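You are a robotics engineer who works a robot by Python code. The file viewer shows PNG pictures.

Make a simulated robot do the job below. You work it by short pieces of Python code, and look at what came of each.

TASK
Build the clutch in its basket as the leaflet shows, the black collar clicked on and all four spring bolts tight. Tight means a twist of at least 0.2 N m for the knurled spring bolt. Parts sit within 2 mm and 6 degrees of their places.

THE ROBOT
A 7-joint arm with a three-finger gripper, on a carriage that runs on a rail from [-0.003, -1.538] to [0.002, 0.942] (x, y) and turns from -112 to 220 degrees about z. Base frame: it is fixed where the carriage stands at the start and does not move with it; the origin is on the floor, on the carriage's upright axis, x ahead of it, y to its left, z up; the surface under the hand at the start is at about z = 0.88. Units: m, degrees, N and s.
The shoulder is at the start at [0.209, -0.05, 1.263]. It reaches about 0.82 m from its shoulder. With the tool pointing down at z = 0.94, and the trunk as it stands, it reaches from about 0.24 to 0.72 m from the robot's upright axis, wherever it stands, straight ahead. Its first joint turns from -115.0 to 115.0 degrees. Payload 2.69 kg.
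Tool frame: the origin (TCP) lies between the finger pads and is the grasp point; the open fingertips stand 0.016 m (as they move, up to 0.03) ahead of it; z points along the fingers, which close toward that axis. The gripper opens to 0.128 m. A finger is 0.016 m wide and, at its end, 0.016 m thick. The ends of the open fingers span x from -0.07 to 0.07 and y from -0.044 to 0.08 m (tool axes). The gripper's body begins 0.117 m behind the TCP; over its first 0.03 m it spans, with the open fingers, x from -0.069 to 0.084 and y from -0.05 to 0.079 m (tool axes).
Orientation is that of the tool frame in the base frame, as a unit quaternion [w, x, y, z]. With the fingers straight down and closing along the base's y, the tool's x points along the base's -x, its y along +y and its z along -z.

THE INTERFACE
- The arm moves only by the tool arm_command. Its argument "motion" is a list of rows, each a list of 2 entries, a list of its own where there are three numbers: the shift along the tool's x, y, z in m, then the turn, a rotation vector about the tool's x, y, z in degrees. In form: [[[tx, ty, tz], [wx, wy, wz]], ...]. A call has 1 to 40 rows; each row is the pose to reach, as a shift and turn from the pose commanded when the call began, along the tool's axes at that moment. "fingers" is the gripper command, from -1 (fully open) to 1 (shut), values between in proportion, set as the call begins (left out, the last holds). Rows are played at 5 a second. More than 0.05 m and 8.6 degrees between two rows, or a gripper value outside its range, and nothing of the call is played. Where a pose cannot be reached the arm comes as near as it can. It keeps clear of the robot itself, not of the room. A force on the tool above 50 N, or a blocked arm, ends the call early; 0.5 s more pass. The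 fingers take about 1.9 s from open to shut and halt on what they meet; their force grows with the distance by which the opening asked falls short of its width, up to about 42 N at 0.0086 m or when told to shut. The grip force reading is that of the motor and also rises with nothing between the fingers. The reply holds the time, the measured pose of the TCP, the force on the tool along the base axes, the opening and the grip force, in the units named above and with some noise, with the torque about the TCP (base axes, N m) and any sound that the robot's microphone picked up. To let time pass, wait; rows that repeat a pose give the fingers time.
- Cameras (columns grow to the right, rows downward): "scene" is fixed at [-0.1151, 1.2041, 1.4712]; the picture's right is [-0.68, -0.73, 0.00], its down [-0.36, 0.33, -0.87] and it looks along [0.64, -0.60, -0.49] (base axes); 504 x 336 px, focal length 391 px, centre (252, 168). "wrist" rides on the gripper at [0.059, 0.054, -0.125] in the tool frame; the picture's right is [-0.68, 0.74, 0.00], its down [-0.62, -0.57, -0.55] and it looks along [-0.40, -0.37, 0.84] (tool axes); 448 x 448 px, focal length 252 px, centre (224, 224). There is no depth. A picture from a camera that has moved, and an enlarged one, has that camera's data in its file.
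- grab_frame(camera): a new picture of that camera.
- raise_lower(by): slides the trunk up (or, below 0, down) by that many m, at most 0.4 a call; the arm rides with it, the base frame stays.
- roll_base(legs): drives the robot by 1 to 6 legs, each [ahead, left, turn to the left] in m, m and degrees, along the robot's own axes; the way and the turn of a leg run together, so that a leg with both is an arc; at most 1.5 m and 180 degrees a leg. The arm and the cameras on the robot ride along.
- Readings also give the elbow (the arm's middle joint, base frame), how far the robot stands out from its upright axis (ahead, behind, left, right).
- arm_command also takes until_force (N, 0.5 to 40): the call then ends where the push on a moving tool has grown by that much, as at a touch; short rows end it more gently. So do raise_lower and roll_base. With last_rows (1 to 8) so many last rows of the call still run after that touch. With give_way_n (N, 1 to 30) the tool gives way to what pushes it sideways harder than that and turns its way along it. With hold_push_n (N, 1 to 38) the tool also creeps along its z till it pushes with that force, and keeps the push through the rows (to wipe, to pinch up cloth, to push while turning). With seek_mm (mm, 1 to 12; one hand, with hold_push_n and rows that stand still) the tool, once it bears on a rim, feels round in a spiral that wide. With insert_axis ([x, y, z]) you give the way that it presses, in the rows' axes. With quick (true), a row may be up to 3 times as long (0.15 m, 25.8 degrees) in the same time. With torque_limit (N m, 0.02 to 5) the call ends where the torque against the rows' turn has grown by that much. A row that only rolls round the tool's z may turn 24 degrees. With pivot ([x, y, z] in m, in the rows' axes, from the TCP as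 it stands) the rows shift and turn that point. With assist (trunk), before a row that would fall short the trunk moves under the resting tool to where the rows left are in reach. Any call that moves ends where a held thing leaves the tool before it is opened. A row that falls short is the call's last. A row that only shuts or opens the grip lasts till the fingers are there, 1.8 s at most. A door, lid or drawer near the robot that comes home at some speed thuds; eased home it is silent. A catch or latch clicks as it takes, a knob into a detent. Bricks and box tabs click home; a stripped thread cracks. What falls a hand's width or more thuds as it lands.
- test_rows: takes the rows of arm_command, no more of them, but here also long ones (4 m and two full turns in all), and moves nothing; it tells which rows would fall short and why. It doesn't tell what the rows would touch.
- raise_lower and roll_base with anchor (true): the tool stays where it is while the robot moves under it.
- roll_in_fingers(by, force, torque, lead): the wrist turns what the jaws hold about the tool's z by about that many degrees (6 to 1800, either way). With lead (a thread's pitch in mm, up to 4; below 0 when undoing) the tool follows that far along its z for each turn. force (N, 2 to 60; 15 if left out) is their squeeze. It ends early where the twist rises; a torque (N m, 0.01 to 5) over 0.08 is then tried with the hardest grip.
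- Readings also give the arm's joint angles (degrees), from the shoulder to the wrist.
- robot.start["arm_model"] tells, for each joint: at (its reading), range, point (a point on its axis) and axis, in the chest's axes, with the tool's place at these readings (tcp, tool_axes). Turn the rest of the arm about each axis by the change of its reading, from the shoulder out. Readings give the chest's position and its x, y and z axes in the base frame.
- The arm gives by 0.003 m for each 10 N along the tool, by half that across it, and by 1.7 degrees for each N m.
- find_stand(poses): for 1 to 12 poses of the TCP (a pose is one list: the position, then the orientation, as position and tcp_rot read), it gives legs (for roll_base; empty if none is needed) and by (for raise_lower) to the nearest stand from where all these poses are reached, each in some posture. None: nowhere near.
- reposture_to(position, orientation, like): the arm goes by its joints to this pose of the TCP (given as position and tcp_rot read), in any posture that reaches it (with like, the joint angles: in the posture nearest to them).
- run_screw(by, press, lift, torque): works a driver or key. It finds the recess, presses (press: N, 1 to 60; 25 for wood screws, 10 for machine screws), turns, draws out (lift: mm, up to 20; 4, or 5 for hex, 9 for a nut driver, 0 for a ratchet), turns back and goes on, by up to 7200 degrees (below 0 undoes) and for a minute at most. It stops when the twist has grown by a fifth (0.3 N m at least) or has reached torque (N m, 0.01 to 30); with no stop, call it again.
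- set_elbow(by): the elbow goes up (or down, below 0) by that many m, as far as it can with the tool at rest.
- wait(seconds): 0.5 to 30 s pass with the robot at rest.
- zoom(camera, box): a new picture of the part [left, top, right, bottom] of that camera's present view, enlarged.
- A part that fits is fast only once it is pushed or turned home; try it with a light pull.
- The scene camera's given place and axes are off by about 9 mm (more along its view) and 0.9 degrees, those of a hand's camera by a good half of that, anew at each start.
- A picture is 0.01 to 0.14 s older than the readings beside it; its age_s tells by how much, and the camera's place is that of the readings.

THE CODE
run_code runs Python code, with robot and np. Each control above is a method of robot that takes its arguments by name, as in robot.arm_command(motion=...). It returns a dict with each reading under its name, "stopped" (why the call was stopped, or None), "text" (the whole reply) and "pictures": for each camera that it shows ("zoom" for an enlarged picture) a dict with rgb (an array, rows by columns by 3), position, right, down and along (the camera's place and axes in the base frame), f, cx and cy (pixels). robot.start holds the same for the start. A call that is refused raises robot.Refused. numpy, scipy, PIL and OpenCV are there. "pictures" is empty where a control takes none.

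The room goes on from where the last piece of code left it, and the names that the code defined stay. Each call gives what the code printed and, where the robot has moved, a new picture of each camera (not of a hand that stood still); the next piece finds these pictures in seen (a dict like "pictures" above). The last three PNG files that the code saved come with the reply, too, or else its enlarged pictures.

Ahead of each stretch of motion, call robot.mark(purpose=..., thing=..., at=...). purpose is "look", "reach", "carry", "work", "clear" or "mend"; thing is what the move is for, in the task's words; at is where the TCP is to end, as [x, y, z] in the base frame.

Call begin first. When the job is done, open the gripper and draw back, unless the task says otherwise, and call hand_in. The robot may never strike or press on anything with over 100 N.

Request:
begin()

```text
The code runs in /workdir/runs/start0.
time: 0.0
position: [0.4758, -0.0093, 1.1576]
tcp_rot: [0.0, 0.0, 1.0, 0.0]
contact_force: [-0.5, -0.4, -0.6]
moment: [0.0, 0.02, 0.03]
width: 0.1283
finger_force: 0.0
joint angles: [18.5, -27.1, 7.2, 123.8, -15.3, 57.3, -6.7]
elbow: [0.2764, -0.0385, 1.565]
trunk travel left (down, up): [-0.9, 0.09]
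robot x, y, heading: [-0.0012, -0.0002, -0.1]
stands out: [0.556, 0.219, 1.152, 1.749]
chest position: [-0.0015, 0.0, 1.2834]
chest axes: [[1.0, 0.0, 0.0], [0.0, 1.0, 0.0], [0.0, 0.0, 1.0]]
at 0 s; pictures: scene, wrist
```

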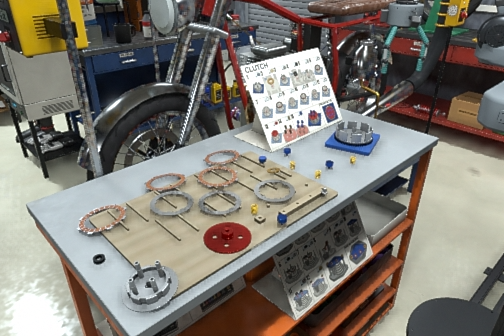

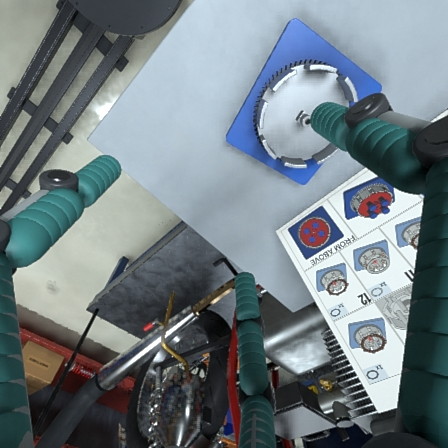

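```python
from PIL import Image
import json
print(robot.start.keys())
print(robot.start['arm_model'])
def save(p,name,scale=1):
    im=Image.fromarray(p['rgb'].astype(np.uint8))
    if scale!=1: im=im.resize((int(im.width*scale),int(im.height*scale)),Image.LANCZOS)
    im.save(name)
def zm(cam,box,name=None):
    r=robot.zoom(camera=cam,box=box)
    p=r['pictures']['zoom']
    if name: save(p,name)
    return p
p=zm('scene',[235,40,350,155],'a.png'); print(p['rgb'].shape,{k:v for k,v in p.items() if k!='rgb'})
p=zm('scene',[60,140,260,320],'b.png')
p=zm('scene',[230,110,400,240],'c.png')
```

```text
dict_keys(['stopped', 'text', 'time', 'position', 'tcp_rot', 'contact_force', 'moment', 'width', 'finger_force', 'joint angles', 'elbow', 'trunk travel left (down, up)', 'robot x, y, heading', 'stands out', 'chest position', 'chest axes', 'pictures', 'arm_model'])
{'at': [18.49, -27.11, 7.17, 123.75, -15.29, 57.32, -6.67], 'range': [[-112.0, 112.0], [-135.0, 135.0], [-18.0, 155.0], [2.0, 147.0], [-164.0, 164.0], [-164.0, 164.0], [-172.0, 172.0]], 'point': [[0.06, 0.0, -0.1], [0.2089, -0.0498, -0.02], [0.2089, -0.0498, 0.0], [0.2788, -0.0392, 0.2806], [0.3572, -0.0273, 0.2582], [0.4757, -0.0094, 0.1544], [0.4757, -0.0094, 0.0844]], 'axis': [[0.0, 0.0, -1.0], [0.0, 0.0, -1.0], [-0.1498, 0.9887, 0.0], [-0.1498, 0.9887, 0.0], [0.7471, 0.1132, -0.6551], [0.1007, 0.8601, -0.5002], [0.0, 0.0, -1.0]], 'slides': [False, False, False, False, False, False, False], 'tcp': [0.4756, -0.0094, -0.1256], 'tool_axes': [[-1.0, 0.0001, 0.0], [0.0001, 1.0, 0.0], [0.0, 0.0, -1.0]]}
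(336, 504, 3) {'position': array([-0.1151,  1.2041,  1.4712]), 'right': array([-0.6849, -0.7286,  0.    ]), 'down': array([-0.3563,  0.3349, -0.8723]), 'along': array([ 0.6356, -0.5974, -0.489 ]), 'f': 1141.8, 'cx': 133.7, 'cy': 374.0, 'age_s': 0.074}
at 0 s; pictures: a.png, b.png, c.png
```

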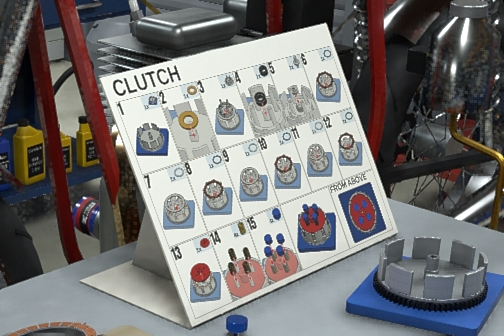

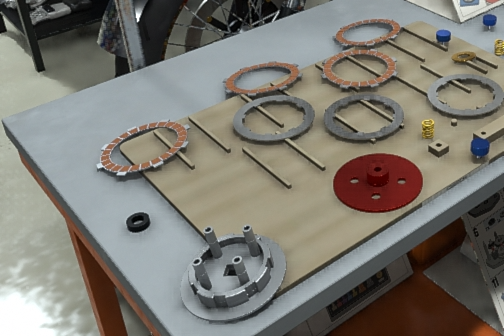

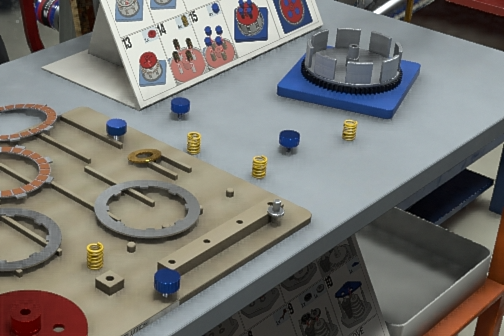

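```python
def zms(cam,box,name,scale=2):
    p=zm(cam,box); save(p,name,scale); return p
p=zms('scene',[240,55,300,105],'a.png')
p=zms('scene',[282,50,342,105],'b.png')
p=zms('scene',[255,100,345,150],'c.png')
```

```text
at 0 s; pictures: a.png, b.png, c.png
```

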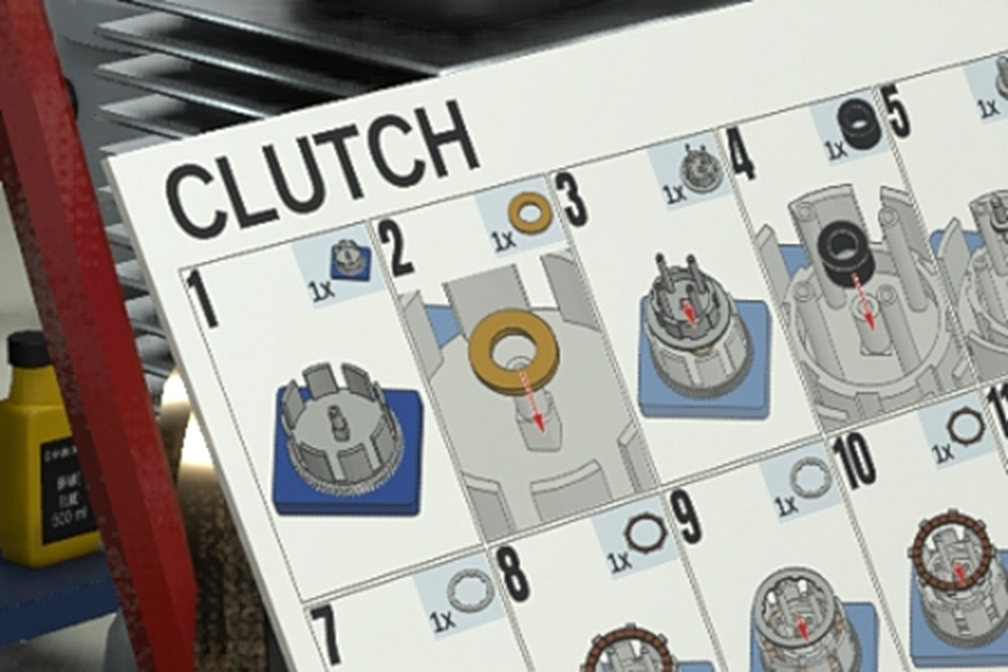

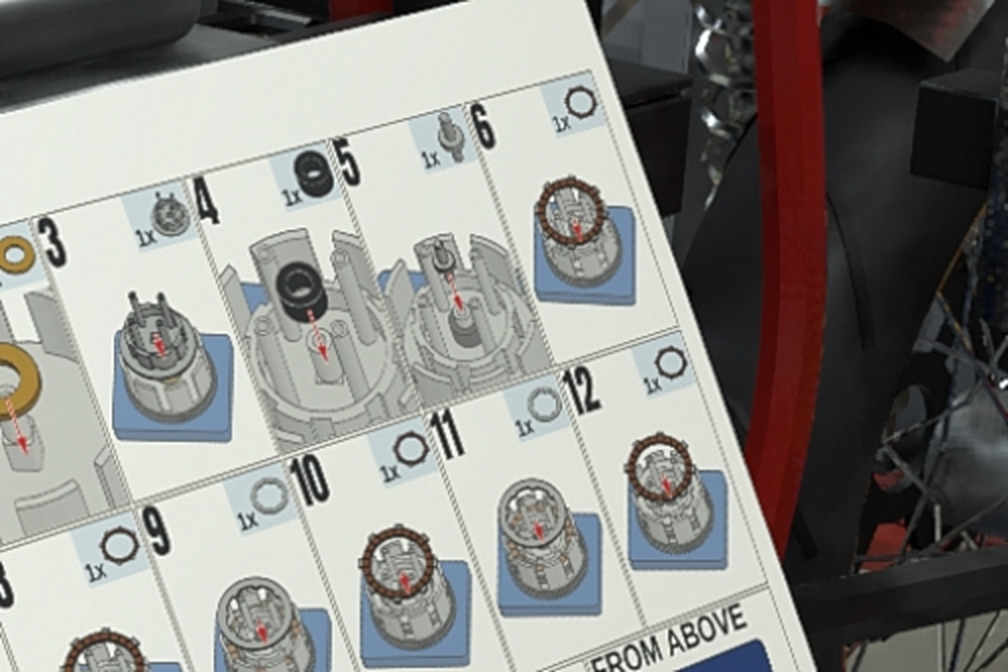

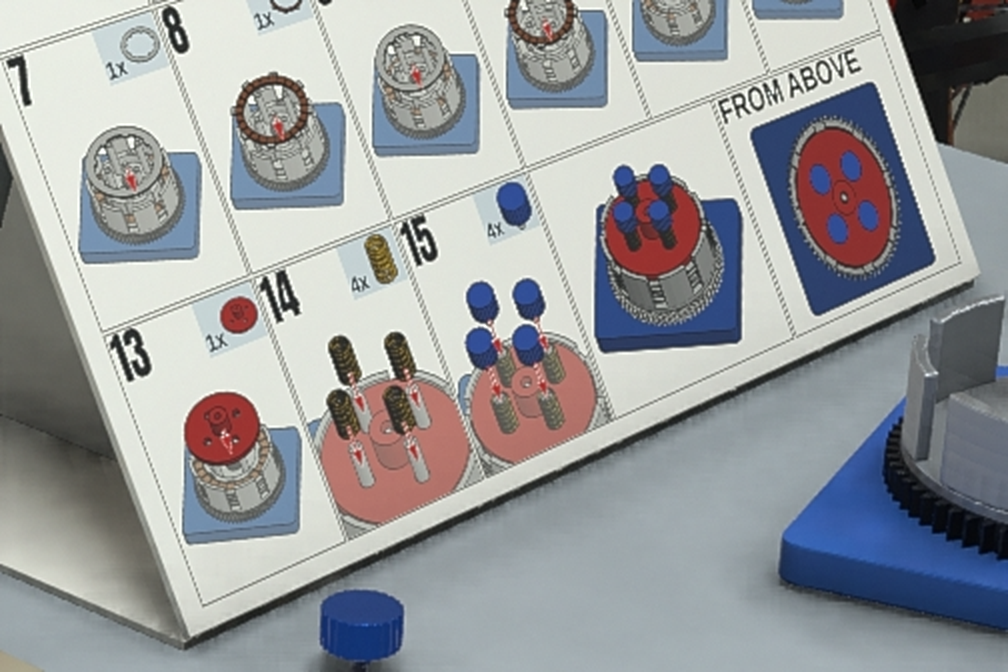

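```python
p=zms('scene',[270,195,380,325],'a.png')
p=zms('scene',[110,250,194,320],'b.png')
p=zms('scene',[310,105,394,161],'c.png')
```

```text
at 0 s; pictures: a.png, b.png, c.png
```

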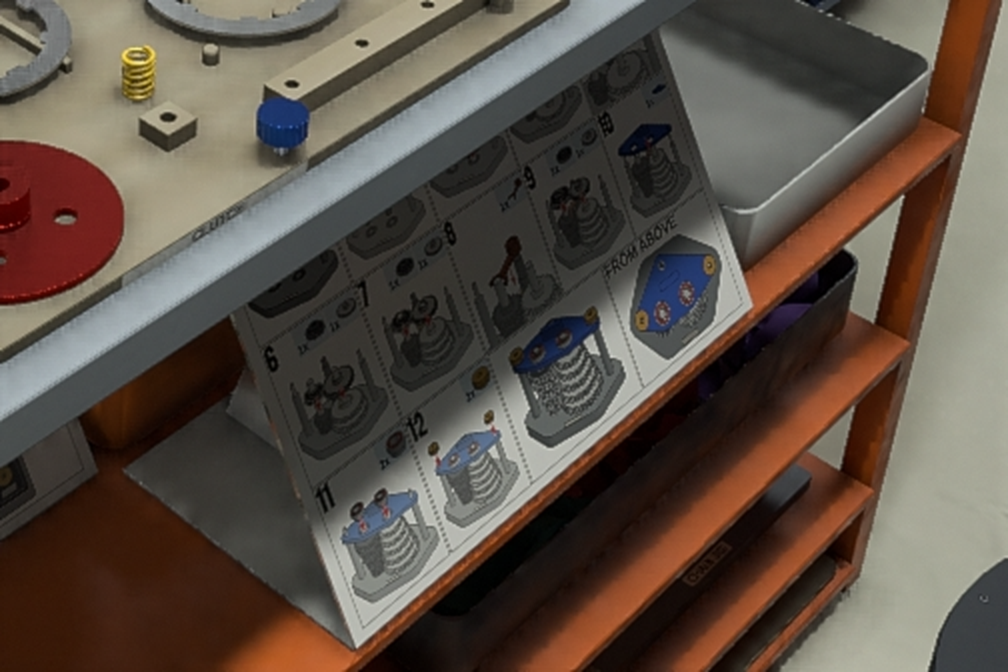

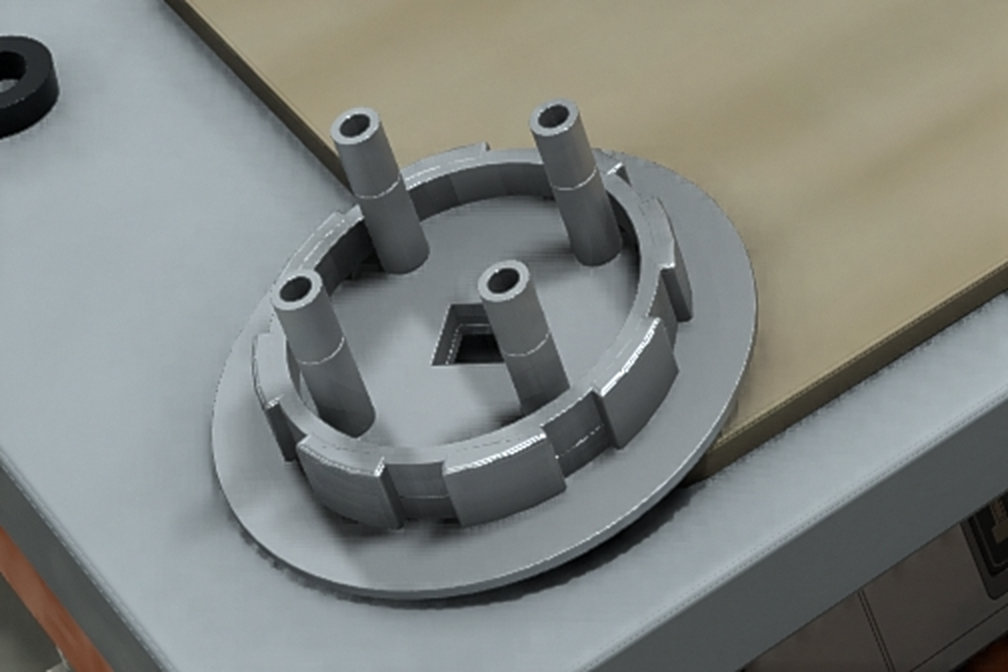

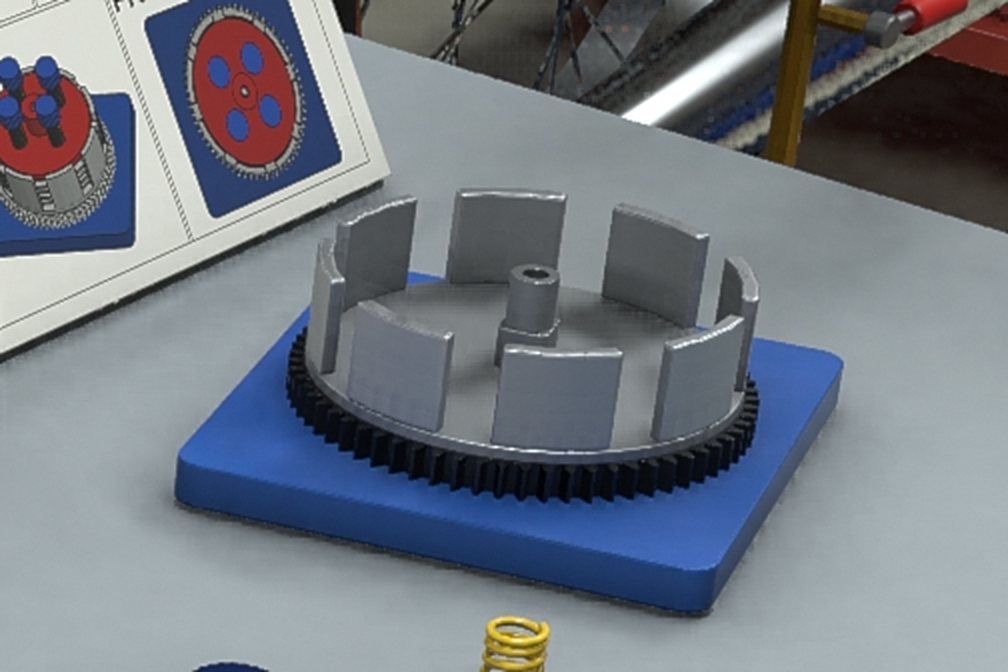

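```python
p=zms('scene',[245,175,335,235],'a.png')
p=zms('scene',[250,140,340,200],'b.png')
p=zms('wrist',[235,45,375,185],'c.png')
```

```text
at 0 s; pictures: a.png, b.png, c.png
```

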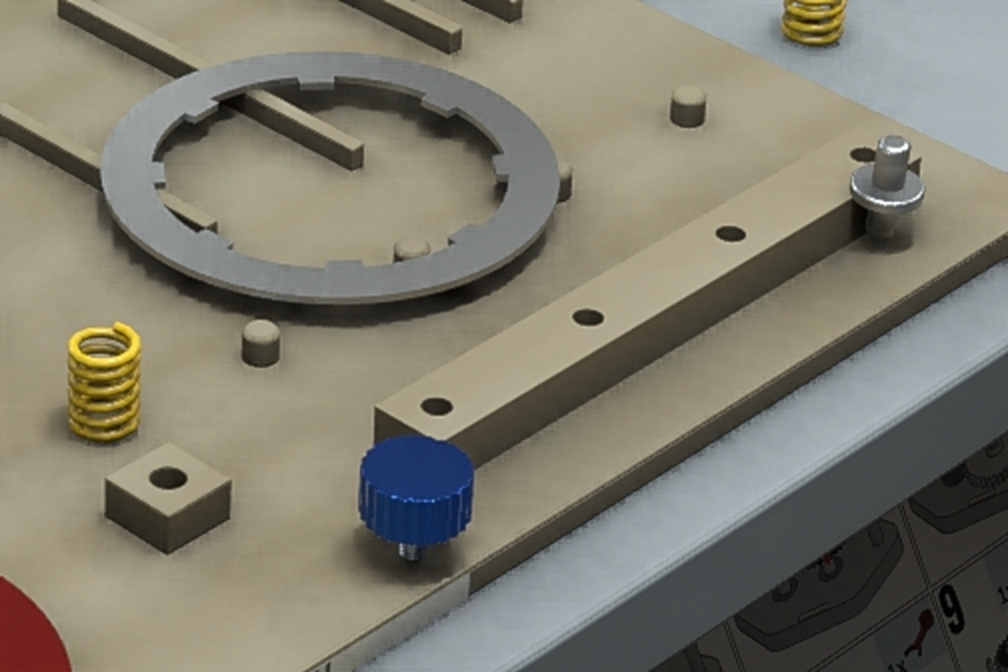

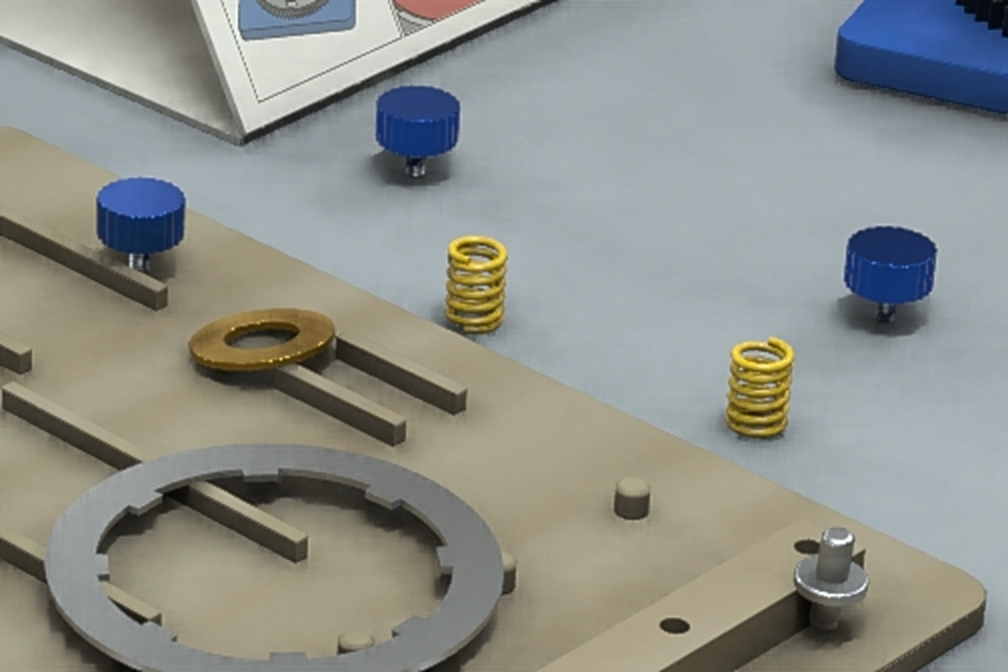

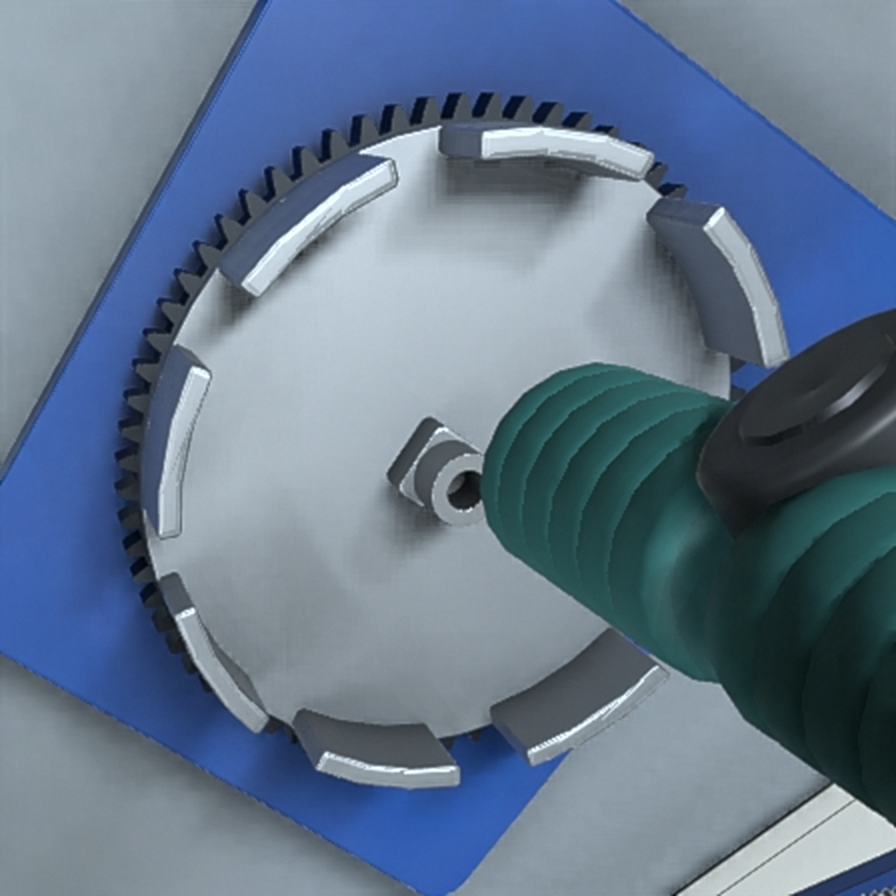

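```python
p=zms('scene',[65,190,149,270],'a.png')
p=zms('scene',[135,165,219,225],'b.png')
p=zms('scene',[180,145,270,205],'c.png')
```

```text
at 0 s; pictures: a.png, b.png, c.png
```

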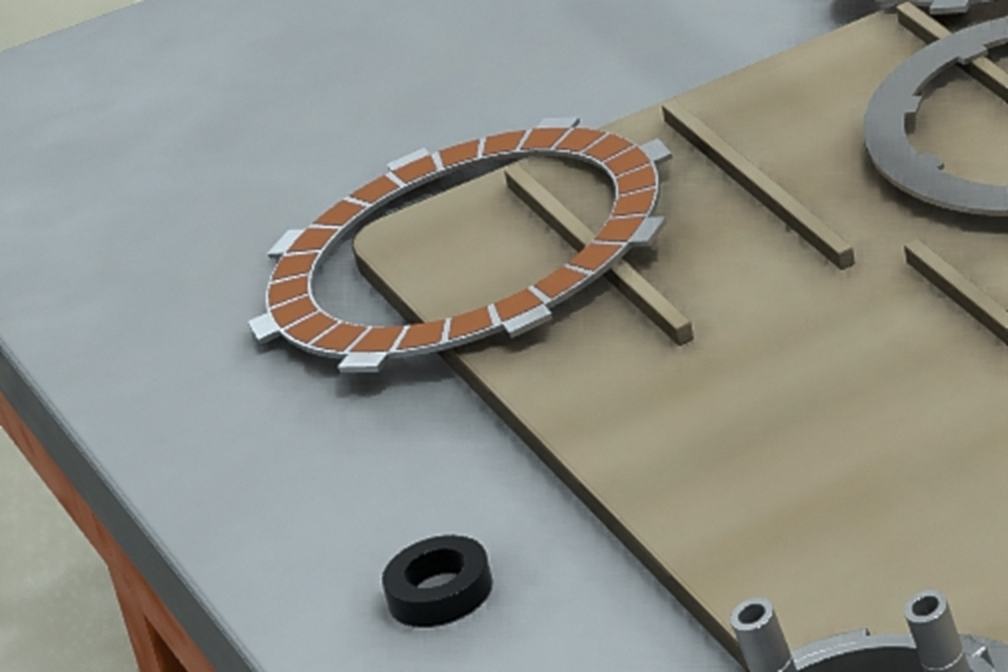

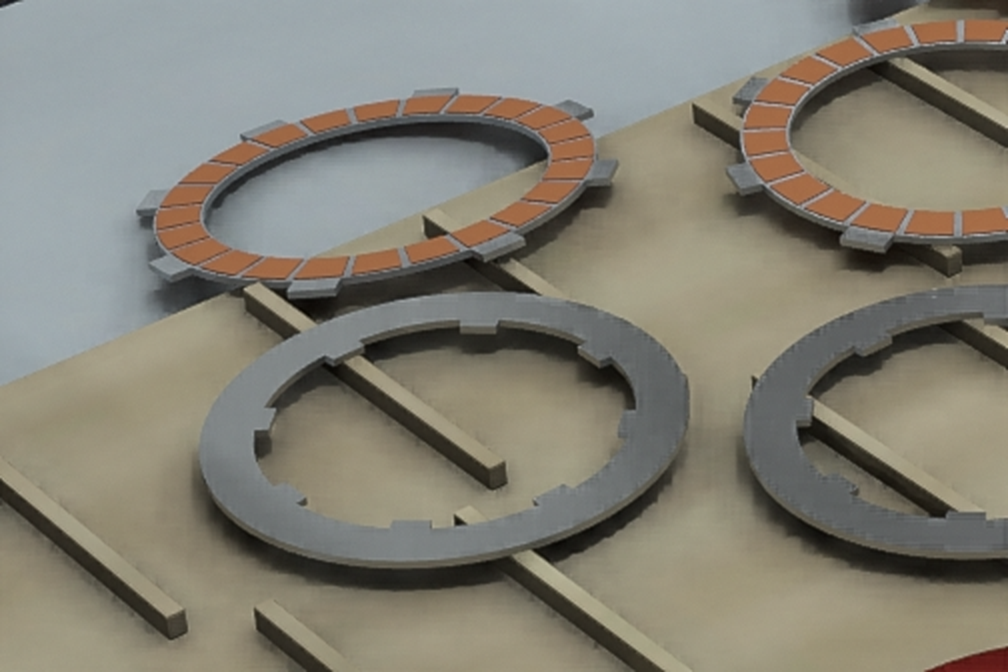

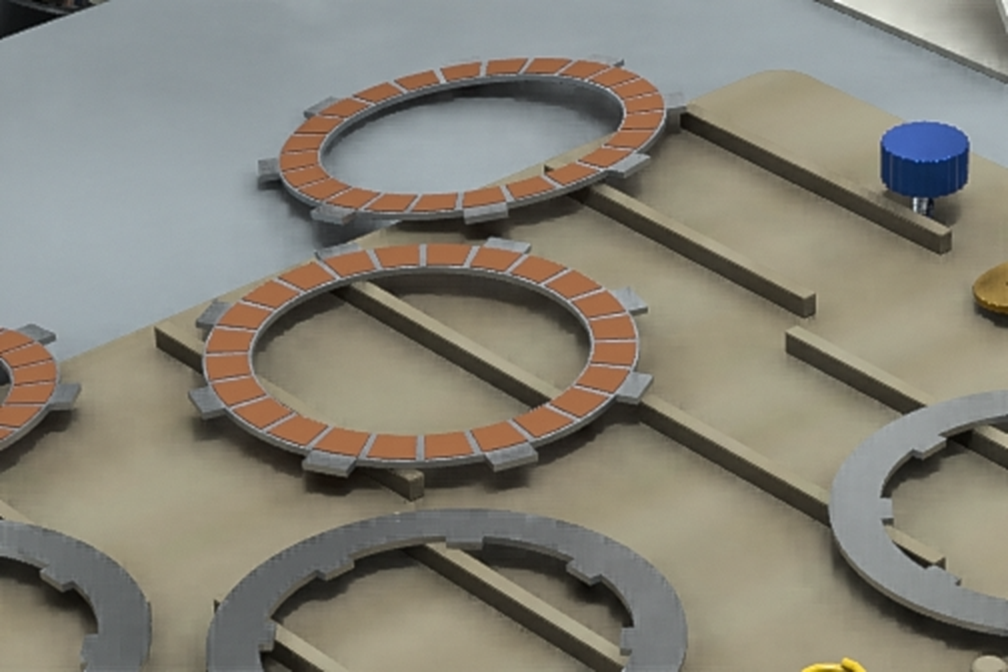

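```python
p=zms('scene',[185,190,269,256],'a.png')
p=zms('scene',[280,58,325,92],'b.png')
p=zms('wrist',[270,170,448,400],'c.png')
```

```text
at 0 s; pictures: a.png, b.png, c.png
```

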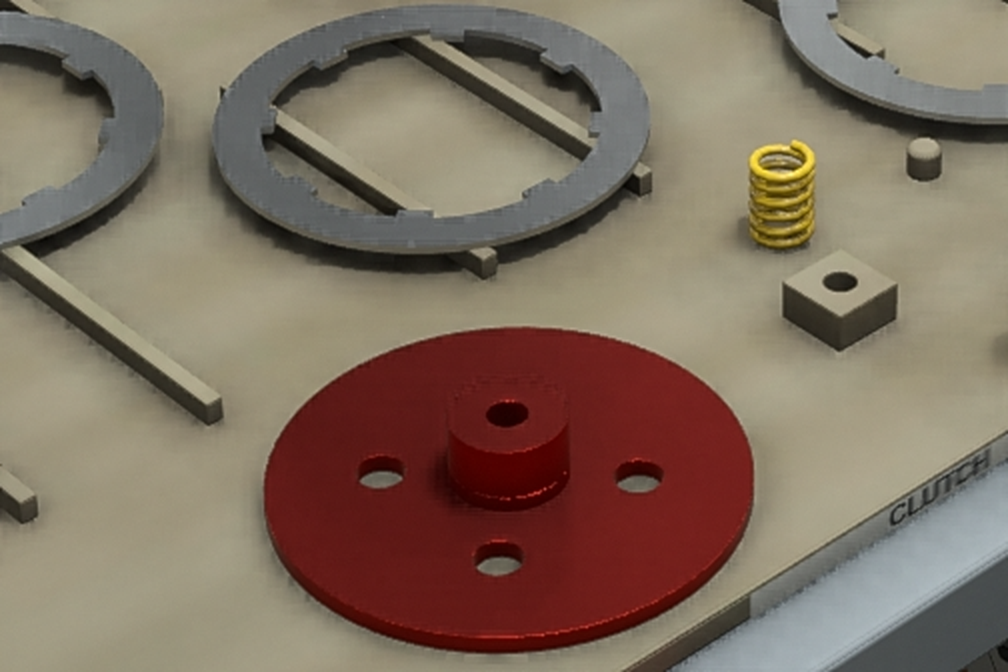

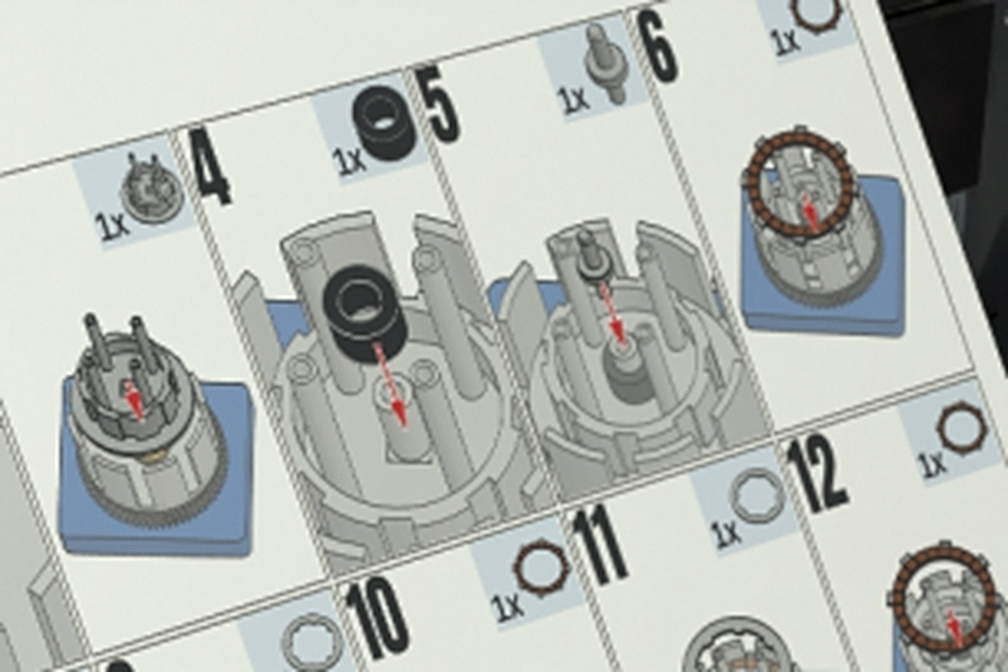

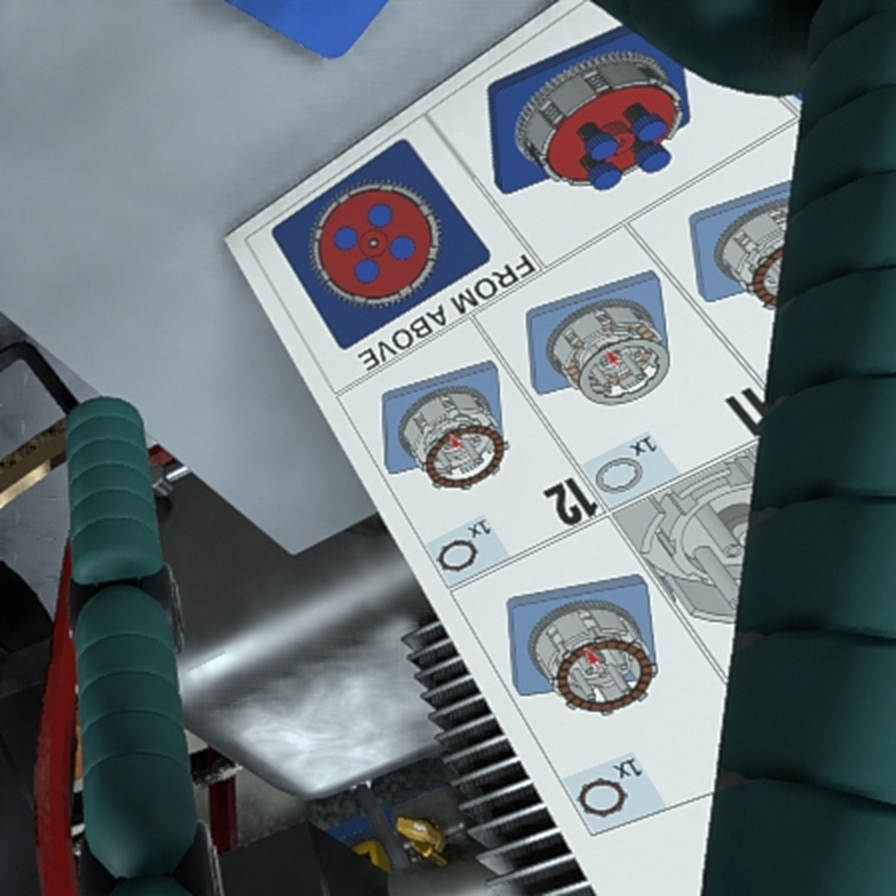

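```python
import cv2
from scipy.spatial.transform import Rotation as Rot
from scipy.optimize import least_squares
np.set_printoptions(precision=4,suppress=True,linewidth=150)
def camR(p): return np.array([p['right'],p['down'],p['along']],float).T
def ray(p,u,v):
    d=camR(p)@np.array([(u-p['cx'])/p['f'],(v-p['cy'])/p['f'],1.0]); return np.array(p['position'],float),d/np.linalg.norm(d)
def onz(p,u,v,z):
    o,d=ray(p,u,v); return o+d*(z-o[2])/d[2]
def proj(p,X):
    X=np.atleast_2d(X); c=(X-np.array(p['position']))@camR(p)
    return np.c_[p['cx']+p['f']*c[:,0]/c[:,2],p['cy']+p['f']*c[:,1]/c[:,2]]
S0=robot.start['pictures']['scene']; W0=robot.start['pictures']['wrist']
print({k:v for k,v in S0.items() if k!='rgb'}); print({k:v for k,v in W0.items() if k!='rgb'})
pts={'basket':(354.5,135,0.905),'washer':(273.5,170.3,0.895),'hub':(150.5,289,0.895),'collar':(99,259,0.888),'pin':(324,191.5,0.90),
'F1':(103,218,.895),'F2':(166,182,.892),'F3':(222,157,.892),'F4':(217,177,.897),'S1':(172,203,.897),'S2':(220,203,.897),'S3':(274,191,.897),'red':(227,238,.892),
'sp1':(254,213,.888),'sp2':(292.5,169,.88),'sp3':(317.5,178,.88),'sp4':(353.5,163,.88),'b1':(281.6,224.5,.888),'b2':(262.5,164,.888),'b3':(287,155.5,.88),'b4':(329,168.5,.88),
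'tab_c1':(27,204,.88),'tab_c2':(438,138,.88),'leaf_l':(272,153,.88),'leaf_r':(342,120,.88)}
for k,(u,v,z) in pts.items(): print(k,onz(S0,u,v,z))
print('wrist basket', onz(W0,300,117,0.905), 'leaf r', onz(W0,276,232,.88),'table corner',onz(W0,88,140,.88))
print(robot.start['text'])
```

```text
{'position': array([-0.1151,  1.2041,  1.4712]), 'right': array([-0.6849, -0.7286,  0.    ]), 'down': array([-0.3563,  0.3349, -0.8723]), 'along': array([ 0.6356, -0.5974, -0.489 ]), 'f': 390.8, 'cx': 252.0, 'cy': 168.0, 'age_s': 0.074}
{'position': array([0.4174, 0.0453, 1.2836]), 'right': array([0.6766, 0.7363, 0.0017]), 'down': array([ 0.6151, -0.5666,  0.5483]), 'along': array([ 0.4047, -0.37  , -0.8362]), 'f': 251.7, 'cx': 224.0, 'cy': 224.0, 'age_s': 0.04}
basket [0.5475 0.0907 0.905 ]
washer [0.5797 0.463  0.895 ]
hub [0.4187 0.973  0.895 ]
collar [0.5765 1.0068 0.888 ]
pin [0.3997 0.4535 0.9   ]
F1 [0.7015 0.9386 0.895 ]
F2 [0.7461 0.7309 0.892 ]
F3 [0.7556 0.5171 0.892 ]
F4 [0.6617 0.6126 0.897 ]
S1 [0.6381 0.7806 0.897 ]
S2 [0.5529 0.69   0.897 ]
S3 [0.4971 0.5466 0.897 ]
red [0.4375 0.7635 0.892 ]
sp1 [0.4697 0.6475 0.888 ]
sp2 [0.5633 0.3953 0.88  ]
sp3 [0.4765 0.3821 0.88  ]
sp4 [0.4568 0.2255 0.88  ]
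b1 [0.3895 0.6313 0.888 ]
b2 [0.6391 0.4504 0.888 ]
b3 [0.6358 0.3407 0.88  ]
b4 [0.4883 0.3108 0.88  ]
tab_c1 [0.9203 1.0514 0.88  ]
tab_c2 [ 0.3569 -0.1545  0.88  ]
leaf_l [0.6821 0.3637 0.88  ]
leaf_r [ 0.6925 -0.0443  0.88  ]
wrist basket [0.5405 0.0783 0.905 ] leaf r [ 0.6955 -0.071   0.88  ] table corner [ 0.3517 -0.1837  0.88  ]
time: 0.0
position: [0.4758, -0.0093, 1.1576]
tcp_rot: [0.0, 0.0, 1.0, 0.0]
contact_force: [-0.5, -0.4, -0.6]
moment: [0.0, 0.02, 0.03]
width: 0.1283
finger_force: 0.0
joint angles: [18.5, -27.1, 7.2, 123.8, -15.3, 57.3, -6.7]
elbow: [0.2764, -0.0385, 1.565]
trunk travel left (down, up): [-0.9, 0.09]
robot x, y, heading: [-0.0012, -0.0002, -0.1]
stands out: [0.556, 0.219, 1.152, 1.749]
chest position: [-0.0015, 0.0, 1.2834]
chest axes: [[1.0, 0.0, 0.0], [0.0, 1.0, 0.0], [0.0, 0.0, 1.0]]
at 0 s; pictures: none, as the robot has not moved
```

```python
p=zms('scene',[350,0,476,84],'a.png')
p=zms('wrist',[0,120,150,270],'b.png',1)
p=zms('wrist',[298,60,448,210],'c.png',1)
```

```text
at 0 s; pictures: a.png, b.png, c.png
```

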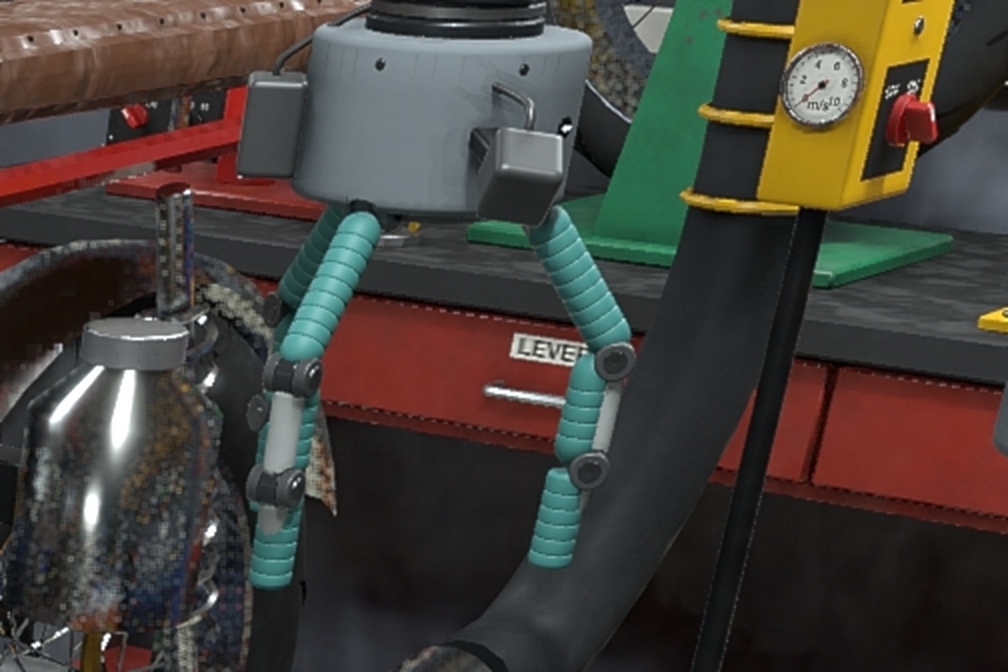

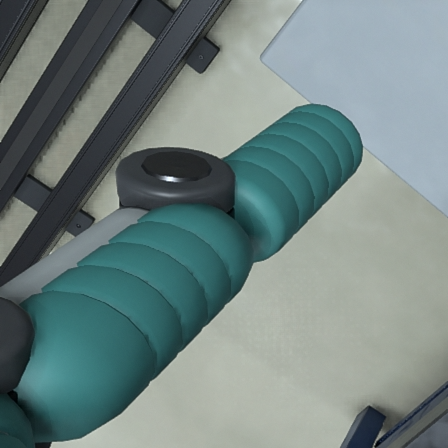

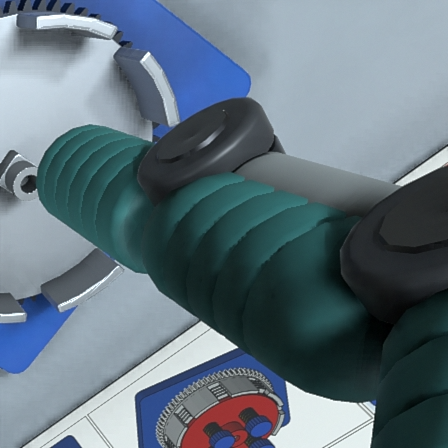

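```python
def circfit(P):
    P=np.asarray(P); A=np.c_[2*P[:,0],2*P[:,1],np.ones(len(P))]; b=(P[:,:2]**2).sum(1)
    s=np.linalg.lstsq(A,b,rcond=None)[0]; r=np.sqrt(s[2]+s[0]**2+s[1]**2)
    return s[:2],r,np.hypot(P[:,0]-s[0],P[:,1]-s[1])-r
def height(p,uv_bot,uv_top,zb):
    B=onz(p,*uv_bot,zb); o,d=ray(p,*uv_top)
    t=((B-o)[:2]@d[:2])/(d[:2]@d[:2]); return o[2]+t*d[2]
ZS={}
ZS['basket']=zm('scene',[310,105,394,161]); ZS['hub']=zm('scene',[110,250,194,320]); ZS['pin']=zm('scene',[245,175,335,235]); ZS['small']=zm('scene',[250,140,340,200])
ZS['F1']=zm('scene',[65,190,149,270]); ZS['F2']=zm('scene',[135,165,219,225]); ZS['F3']=zm('scene',[180,145,270,205]); ZS['red']=zm('scene',[185,190,269,256])
WB0=zm('wrist',[235,45,375,185])
h=lambda u,v:(u/2,v/2)
p=ZS['basket']
zb=height(p,h(710,612),h(714,570),0.88); print('base top',zb)
print('base corners',[onz(p,*h(*q),zb) for q in [(178,460),(714,572),(843,357)]])
for bot,top in [((611,447),(622,351)),((492,442),(505,348)),((441,430),(452,337))]:
    print('prong h',height(p,h(*bot),h(*top),0.905)-0.905)
for zt in [0.93,0.94]:
    P=[onz(WB0,*h(*q),zt) for q in [(484,130),(656,155),(722,207),(789,355),(668,675),(530,765),(460,784),(317,768),(260,731),(176,615),(162,535),(192,366),(243,286),(388,159)]]
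    print(zt,circfit(P))
    P=[onz(p,*h(*q),zt) for q in [(505,349),(622,352),(452,338),(357,305),(458,190),(566,194),(615,204),(709,235),(668,349),(744,320)]]
    print(zt,circfit(P))
p=ZS['hub']
for name,z,qs in [('hub flange',0.895,[(213,430),(758,310),(420,590),(600,538),(250,520),(720,205),(700,455),(620,148)]),('post tops',0.94,[(356,125),(554,117),(505,281),(296,290)])]:
    print(name,circfit([onz(p,*h(*q),z) for q in qs]))
p=ZS['F3']
print('F4 outer',circfit([onz(p,*h(*q),0.897) for q in [(204,360),(638,345),(420,463),(440,243),(260,430),(590,415),(590,280),(270,278)]]))
print('F4 inner',circfit([onz(p,*h(*q),0.897) for q in [(251,355),(591,350),(420,433),(430,268)]]))
print('F4 tabs',circfit([onz(p,*h(*q),0.897) for q in [(193,403),(325,467),(516,463),(648,387),(640,297),(512,240),(203,312)]]))
p=ZS['F2']
print('S1 outer',circfit([onz(p,*h(*q),0.897) for q in [(199,455),(689,400),(400,563),(490,292),(250,528),(620,497),(630,325),(280,345)]]))
p=ZS['red']
print('red',circfit([onz(p,*h(*q),0.893) for q in [(264,490),(754,475),(510,637),(510,326)]]),circfit([onz(p,*h(*q),0.893) for q in [(381,471),(639,476),(498,557)]]))
```

```text
base top 0.8927244277935376
base corners [array([0.592 , 0.1985, 0.8927]), array([0.4492, 0.1488, 0.8927]), array([ 0.5001, -0.0023,  0.8927])]
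prong h 0.02925031224465191
prong h 0.028816764204070533
prong h 0.02858216730321428
0.93 (array([0.5448, 0.0812]), np.float64(0.06390834872281972), array([-0.    ,  0.    , -0.0001,  0.0001, -0.0002, -0.0001,  0.0002,  0.0003, -0.0004,  0.0002, -0.0001,  0.0003, -0.0005,  0.0003]))
0.93 (array([0.554 , 0.0851]), np.float64(0.0607250646772113), array([-0.0005, -0.0017, -0.0008,  0.002 , -0.0003, -0.0002, -0.001 ,  0.001 ,  0.0002,  0.0013]))
0.94 (array([0.5412, 0.0802]), np.float64(0.06210098591957308), array([-0.    ,  0.    , -0.0001,  0.0001, -0.0002, -0.0001,  0.0002,  0.0003, -0.0004,  0.0002, -0.0001,  0.0003, -0.0005,  0.0003]))
0.94 (array([0.5416, 0.1058]), np.float64(0.05960301987534388), array([-0.0005, -0.0016, -0.0008,  0.0019, -0.0003, -0.0002, -0.001 ,  0.001 ,  0.0002,  0.0013]))
hub flange (array([0.4248, 0.9696]), np.float64(0.057195384803373356), array([-0.0029, -0.0029,  0.0035,  0.001 , -0.0003,  0.0001, -0.0017,  0.0029]))
post tops (array([0.425 , 0.9764]), np.float64(0.029979320332922513), array([-0.0008,  0.0008, -0.0008,  0.0008]))
F4 outer (array([0.6647, 0.608 ]), np.float64(0.055880569223372534), array([-0.0001,  0.0002,  0.0004, -0.    , -0.0008,  0.0002, -0.0007,  0.0007]))
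F4 inner (array([0.6646, 0.6079]), np.float64(0.043013180571602486), array([ 0.0009,  0.0009, -0.0009, -0.0008]))
F4 tabs (array([0.6641, 0.6081]), np.float64(0.06172765967352364), array([ 0.0004, -0.001 ,  0.0004,  0.0003, -0.    , -0.0004,  0.0003]))
S1 outer (array([0.6403, 0.7802]), np.float64(0.05527571795607811), array([ 0.0002,  0.0009,  0.0002, -0.    ,  0.0001, -0.0009, -0.0002, -0.0003]))
red (array([0.4398, 0.7599]), np.float64(0.05504009967674229), array([ 0.0003,  0.0003, -0.0003, -0.0002])) (array([0.4402, 0.7595]), np.float64(0.029269633263820337), array([0., 0., 0.]))
at 0 s; pictures: 029_zoom.png, 030_zoom.png, 031_zoom.png
```

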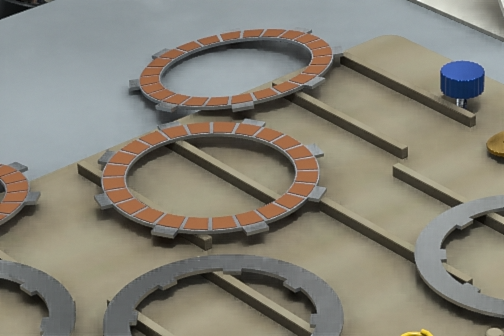

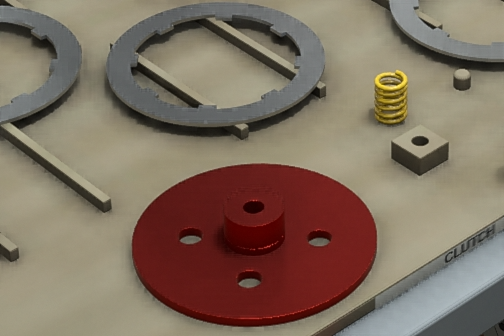

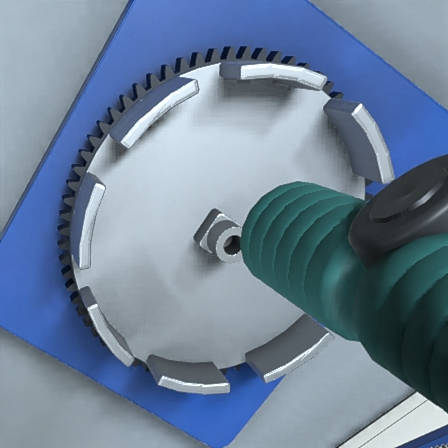

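```python
for i in range(4):
    r=robot.grab_frame(camera='wrist'); p=r['pictures']['wrist']
    print(r.keys() if i==0 else '', r.get('position'), r.get('tcp_rot'), p['position'],p['right'],p['along'])
print(r['text'])
def Rdown(yaw):  # yaw about base z from the start orientation
    return Rot.from_euler('z',yaw,degrees=True)*Rot.from_quat([0,1,0,0])
def q_of(R): x,y,z,w=R.as_quat(); return [float(w),float(x),float(y),float(z)]
def R_of(q): return Rot.from_quat([q[1],q[2],q[3],q[0]])
B=[0.541,0.08]
for name,P in [('washer',[0.58,0.455,0.915]),('hub',[0.42,0.965,0.93]),('collar',[0.576,1.0,0.91]),('F1',[0.70,0.93,0.91]),('F2',[0.746,0.725,0.91]),('F3',[0.756,0.51,0.91]),('F4',[0.66,0.605,0.91]),('S1',[0.638,0.775,.91])]:
    for poses in ([P+q_of(Rdown(0))],[P+q_of(Rdown(0)),B+[0.95]+q_of(Rdown(0)),B+[1.03]+q_of(Rdown(0))]):
        r=robot.find_stand(poses=poses); print(name,len(poses),r['text'])
```

```text
dict_keys(['stopped', 'text', 'taken', 'pictures']) None None [0.4174 0.0453 1.2836] [0.6766 0.7363 0.0017] [ 0.4047 -0.37   -0.8362]
 None None [0.4174 0.0453 1.2836] [0.6766 0.7363 0.0017] [ 0.4047 -0.37   -0.8362]
 None None [0.4174 0.0453 1.2836] [0.6766 0.7363 0.0017] [ 0.4047 -0.37   -0.8362]
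 None None [0.4174 0.0453 1.2836] [0.6766 0.7363 0.0017] [ 0.4047 -0.37   -0.8362]
taken
washer 1 legs: [[0.0006, 0.298, 0.0]]
by: 0.0
washer 3 legs: [[0.0006, 0.298, 0.0]]
by: 0.0
hub 1 legs: [[0.0014, 0.673, 0.0]]
by: 0.0
hub 3 legs: None
by: None
collar 1 legs: [[0.0017, 0.823, 0.0]]
by: 0.0
collar 3 legs: None
by: None
F1 1 legs: [[0.0018, 0.898, 0.0], [0.0, 0.0, 15.0]]
by: -0.1
F1 3 legs: None
by: None
F2 1 legs: None
by: None
F2 3 legs: None
by: None
F3 1 legs: None
by: None
F3 3 legs: None
by: None
F4 1 legs: [[0.0011, 0.523, 0.0], [0.0, 0.0, 15.0]]
by: -0.1
F4 3 legs: [[0.0008, 0.373, 0.0], [0.0, 0.0, 15.0]]
by: 0.0
S1 1 legs: [[0.0015, 0.7508, 0.0]]
by: 0.0
S1 3 legs: None
by: None
at 0 s; pictures: scene, wrist
```

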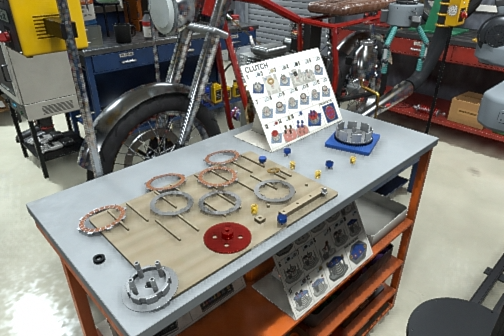

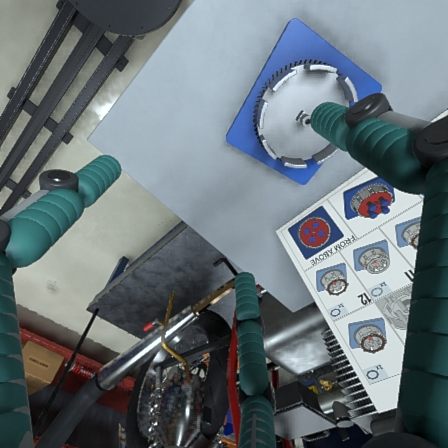

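```python
import time, pickle, os
print(os.getcwd())
def mosaic(cam,box,k=6):
    """picture of box (whole pixels) at k times; returns picture dict"""
    Wd,Hd=(448,448) if cam=='wrist' else (504,336)
    tw,th=Wd/k,Hd/k
    l,t,r_,b=box
    nx=int(np.ceil((r_-l)/tw-1e-6)); ny=int(np.ceil((b-t)/th-1e-6))
    l=min(max(0,l-(nx*tw-(r_-l))/2),Wd-nx*tw); t=min(max(0,t-(ny*th-(b-t))/2),Hd-ny*th)
    l=np.floor(l);t=np.floor(t)
    img=np.zeros((ny*Hd,nx*Wd,3),np.uint8); P=None
    for j in range(ny):
        for i in range(nx):
            p=zm(cam,[float(l+i*tw),float(t+j*th),float(l+(i+1)*tw),float(t+(j+1)*th)])
            img[j*Hd:(j+1)*Hd,i*Wd:(i+1)*Wd]=p['rgb']
            if P is None: P=dict(p)
            else:
                e=(p['cx']+i*Wd-P['cx'],p['cy']+j*Hd-P['cy'],p['f']-P['f'])
                if max(np.abs(e))>0.25: print('mosaic mismatch',i,j,e)
    P['rgb']=img; P['cam']=cam
    return P
t0=time.time()
M0=mosaic('wrist',[0,0,448,448],4)
print(time.time()-t0,M0['rgb'].shape,M0['f'],M0['cx'],M0['cy'])
t0=time.time()
MS0=mosaic('scene',[0,0,504,336],6)
print(time.time()-t0,MS0['rgb'].shape,MS0['f'],MS0['cx'],MS0['cy'])
save(M0,'a.png',0.6)
```

```text
/workdir/runs/start0
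12.345101594924927 (1792, 1792, 3) 1006.8 896.0 896.0
25.73589324951172 (2016, 3024, 3) 2344.7 1512.0 1008.0
at 0 s; pictures: a.png
```

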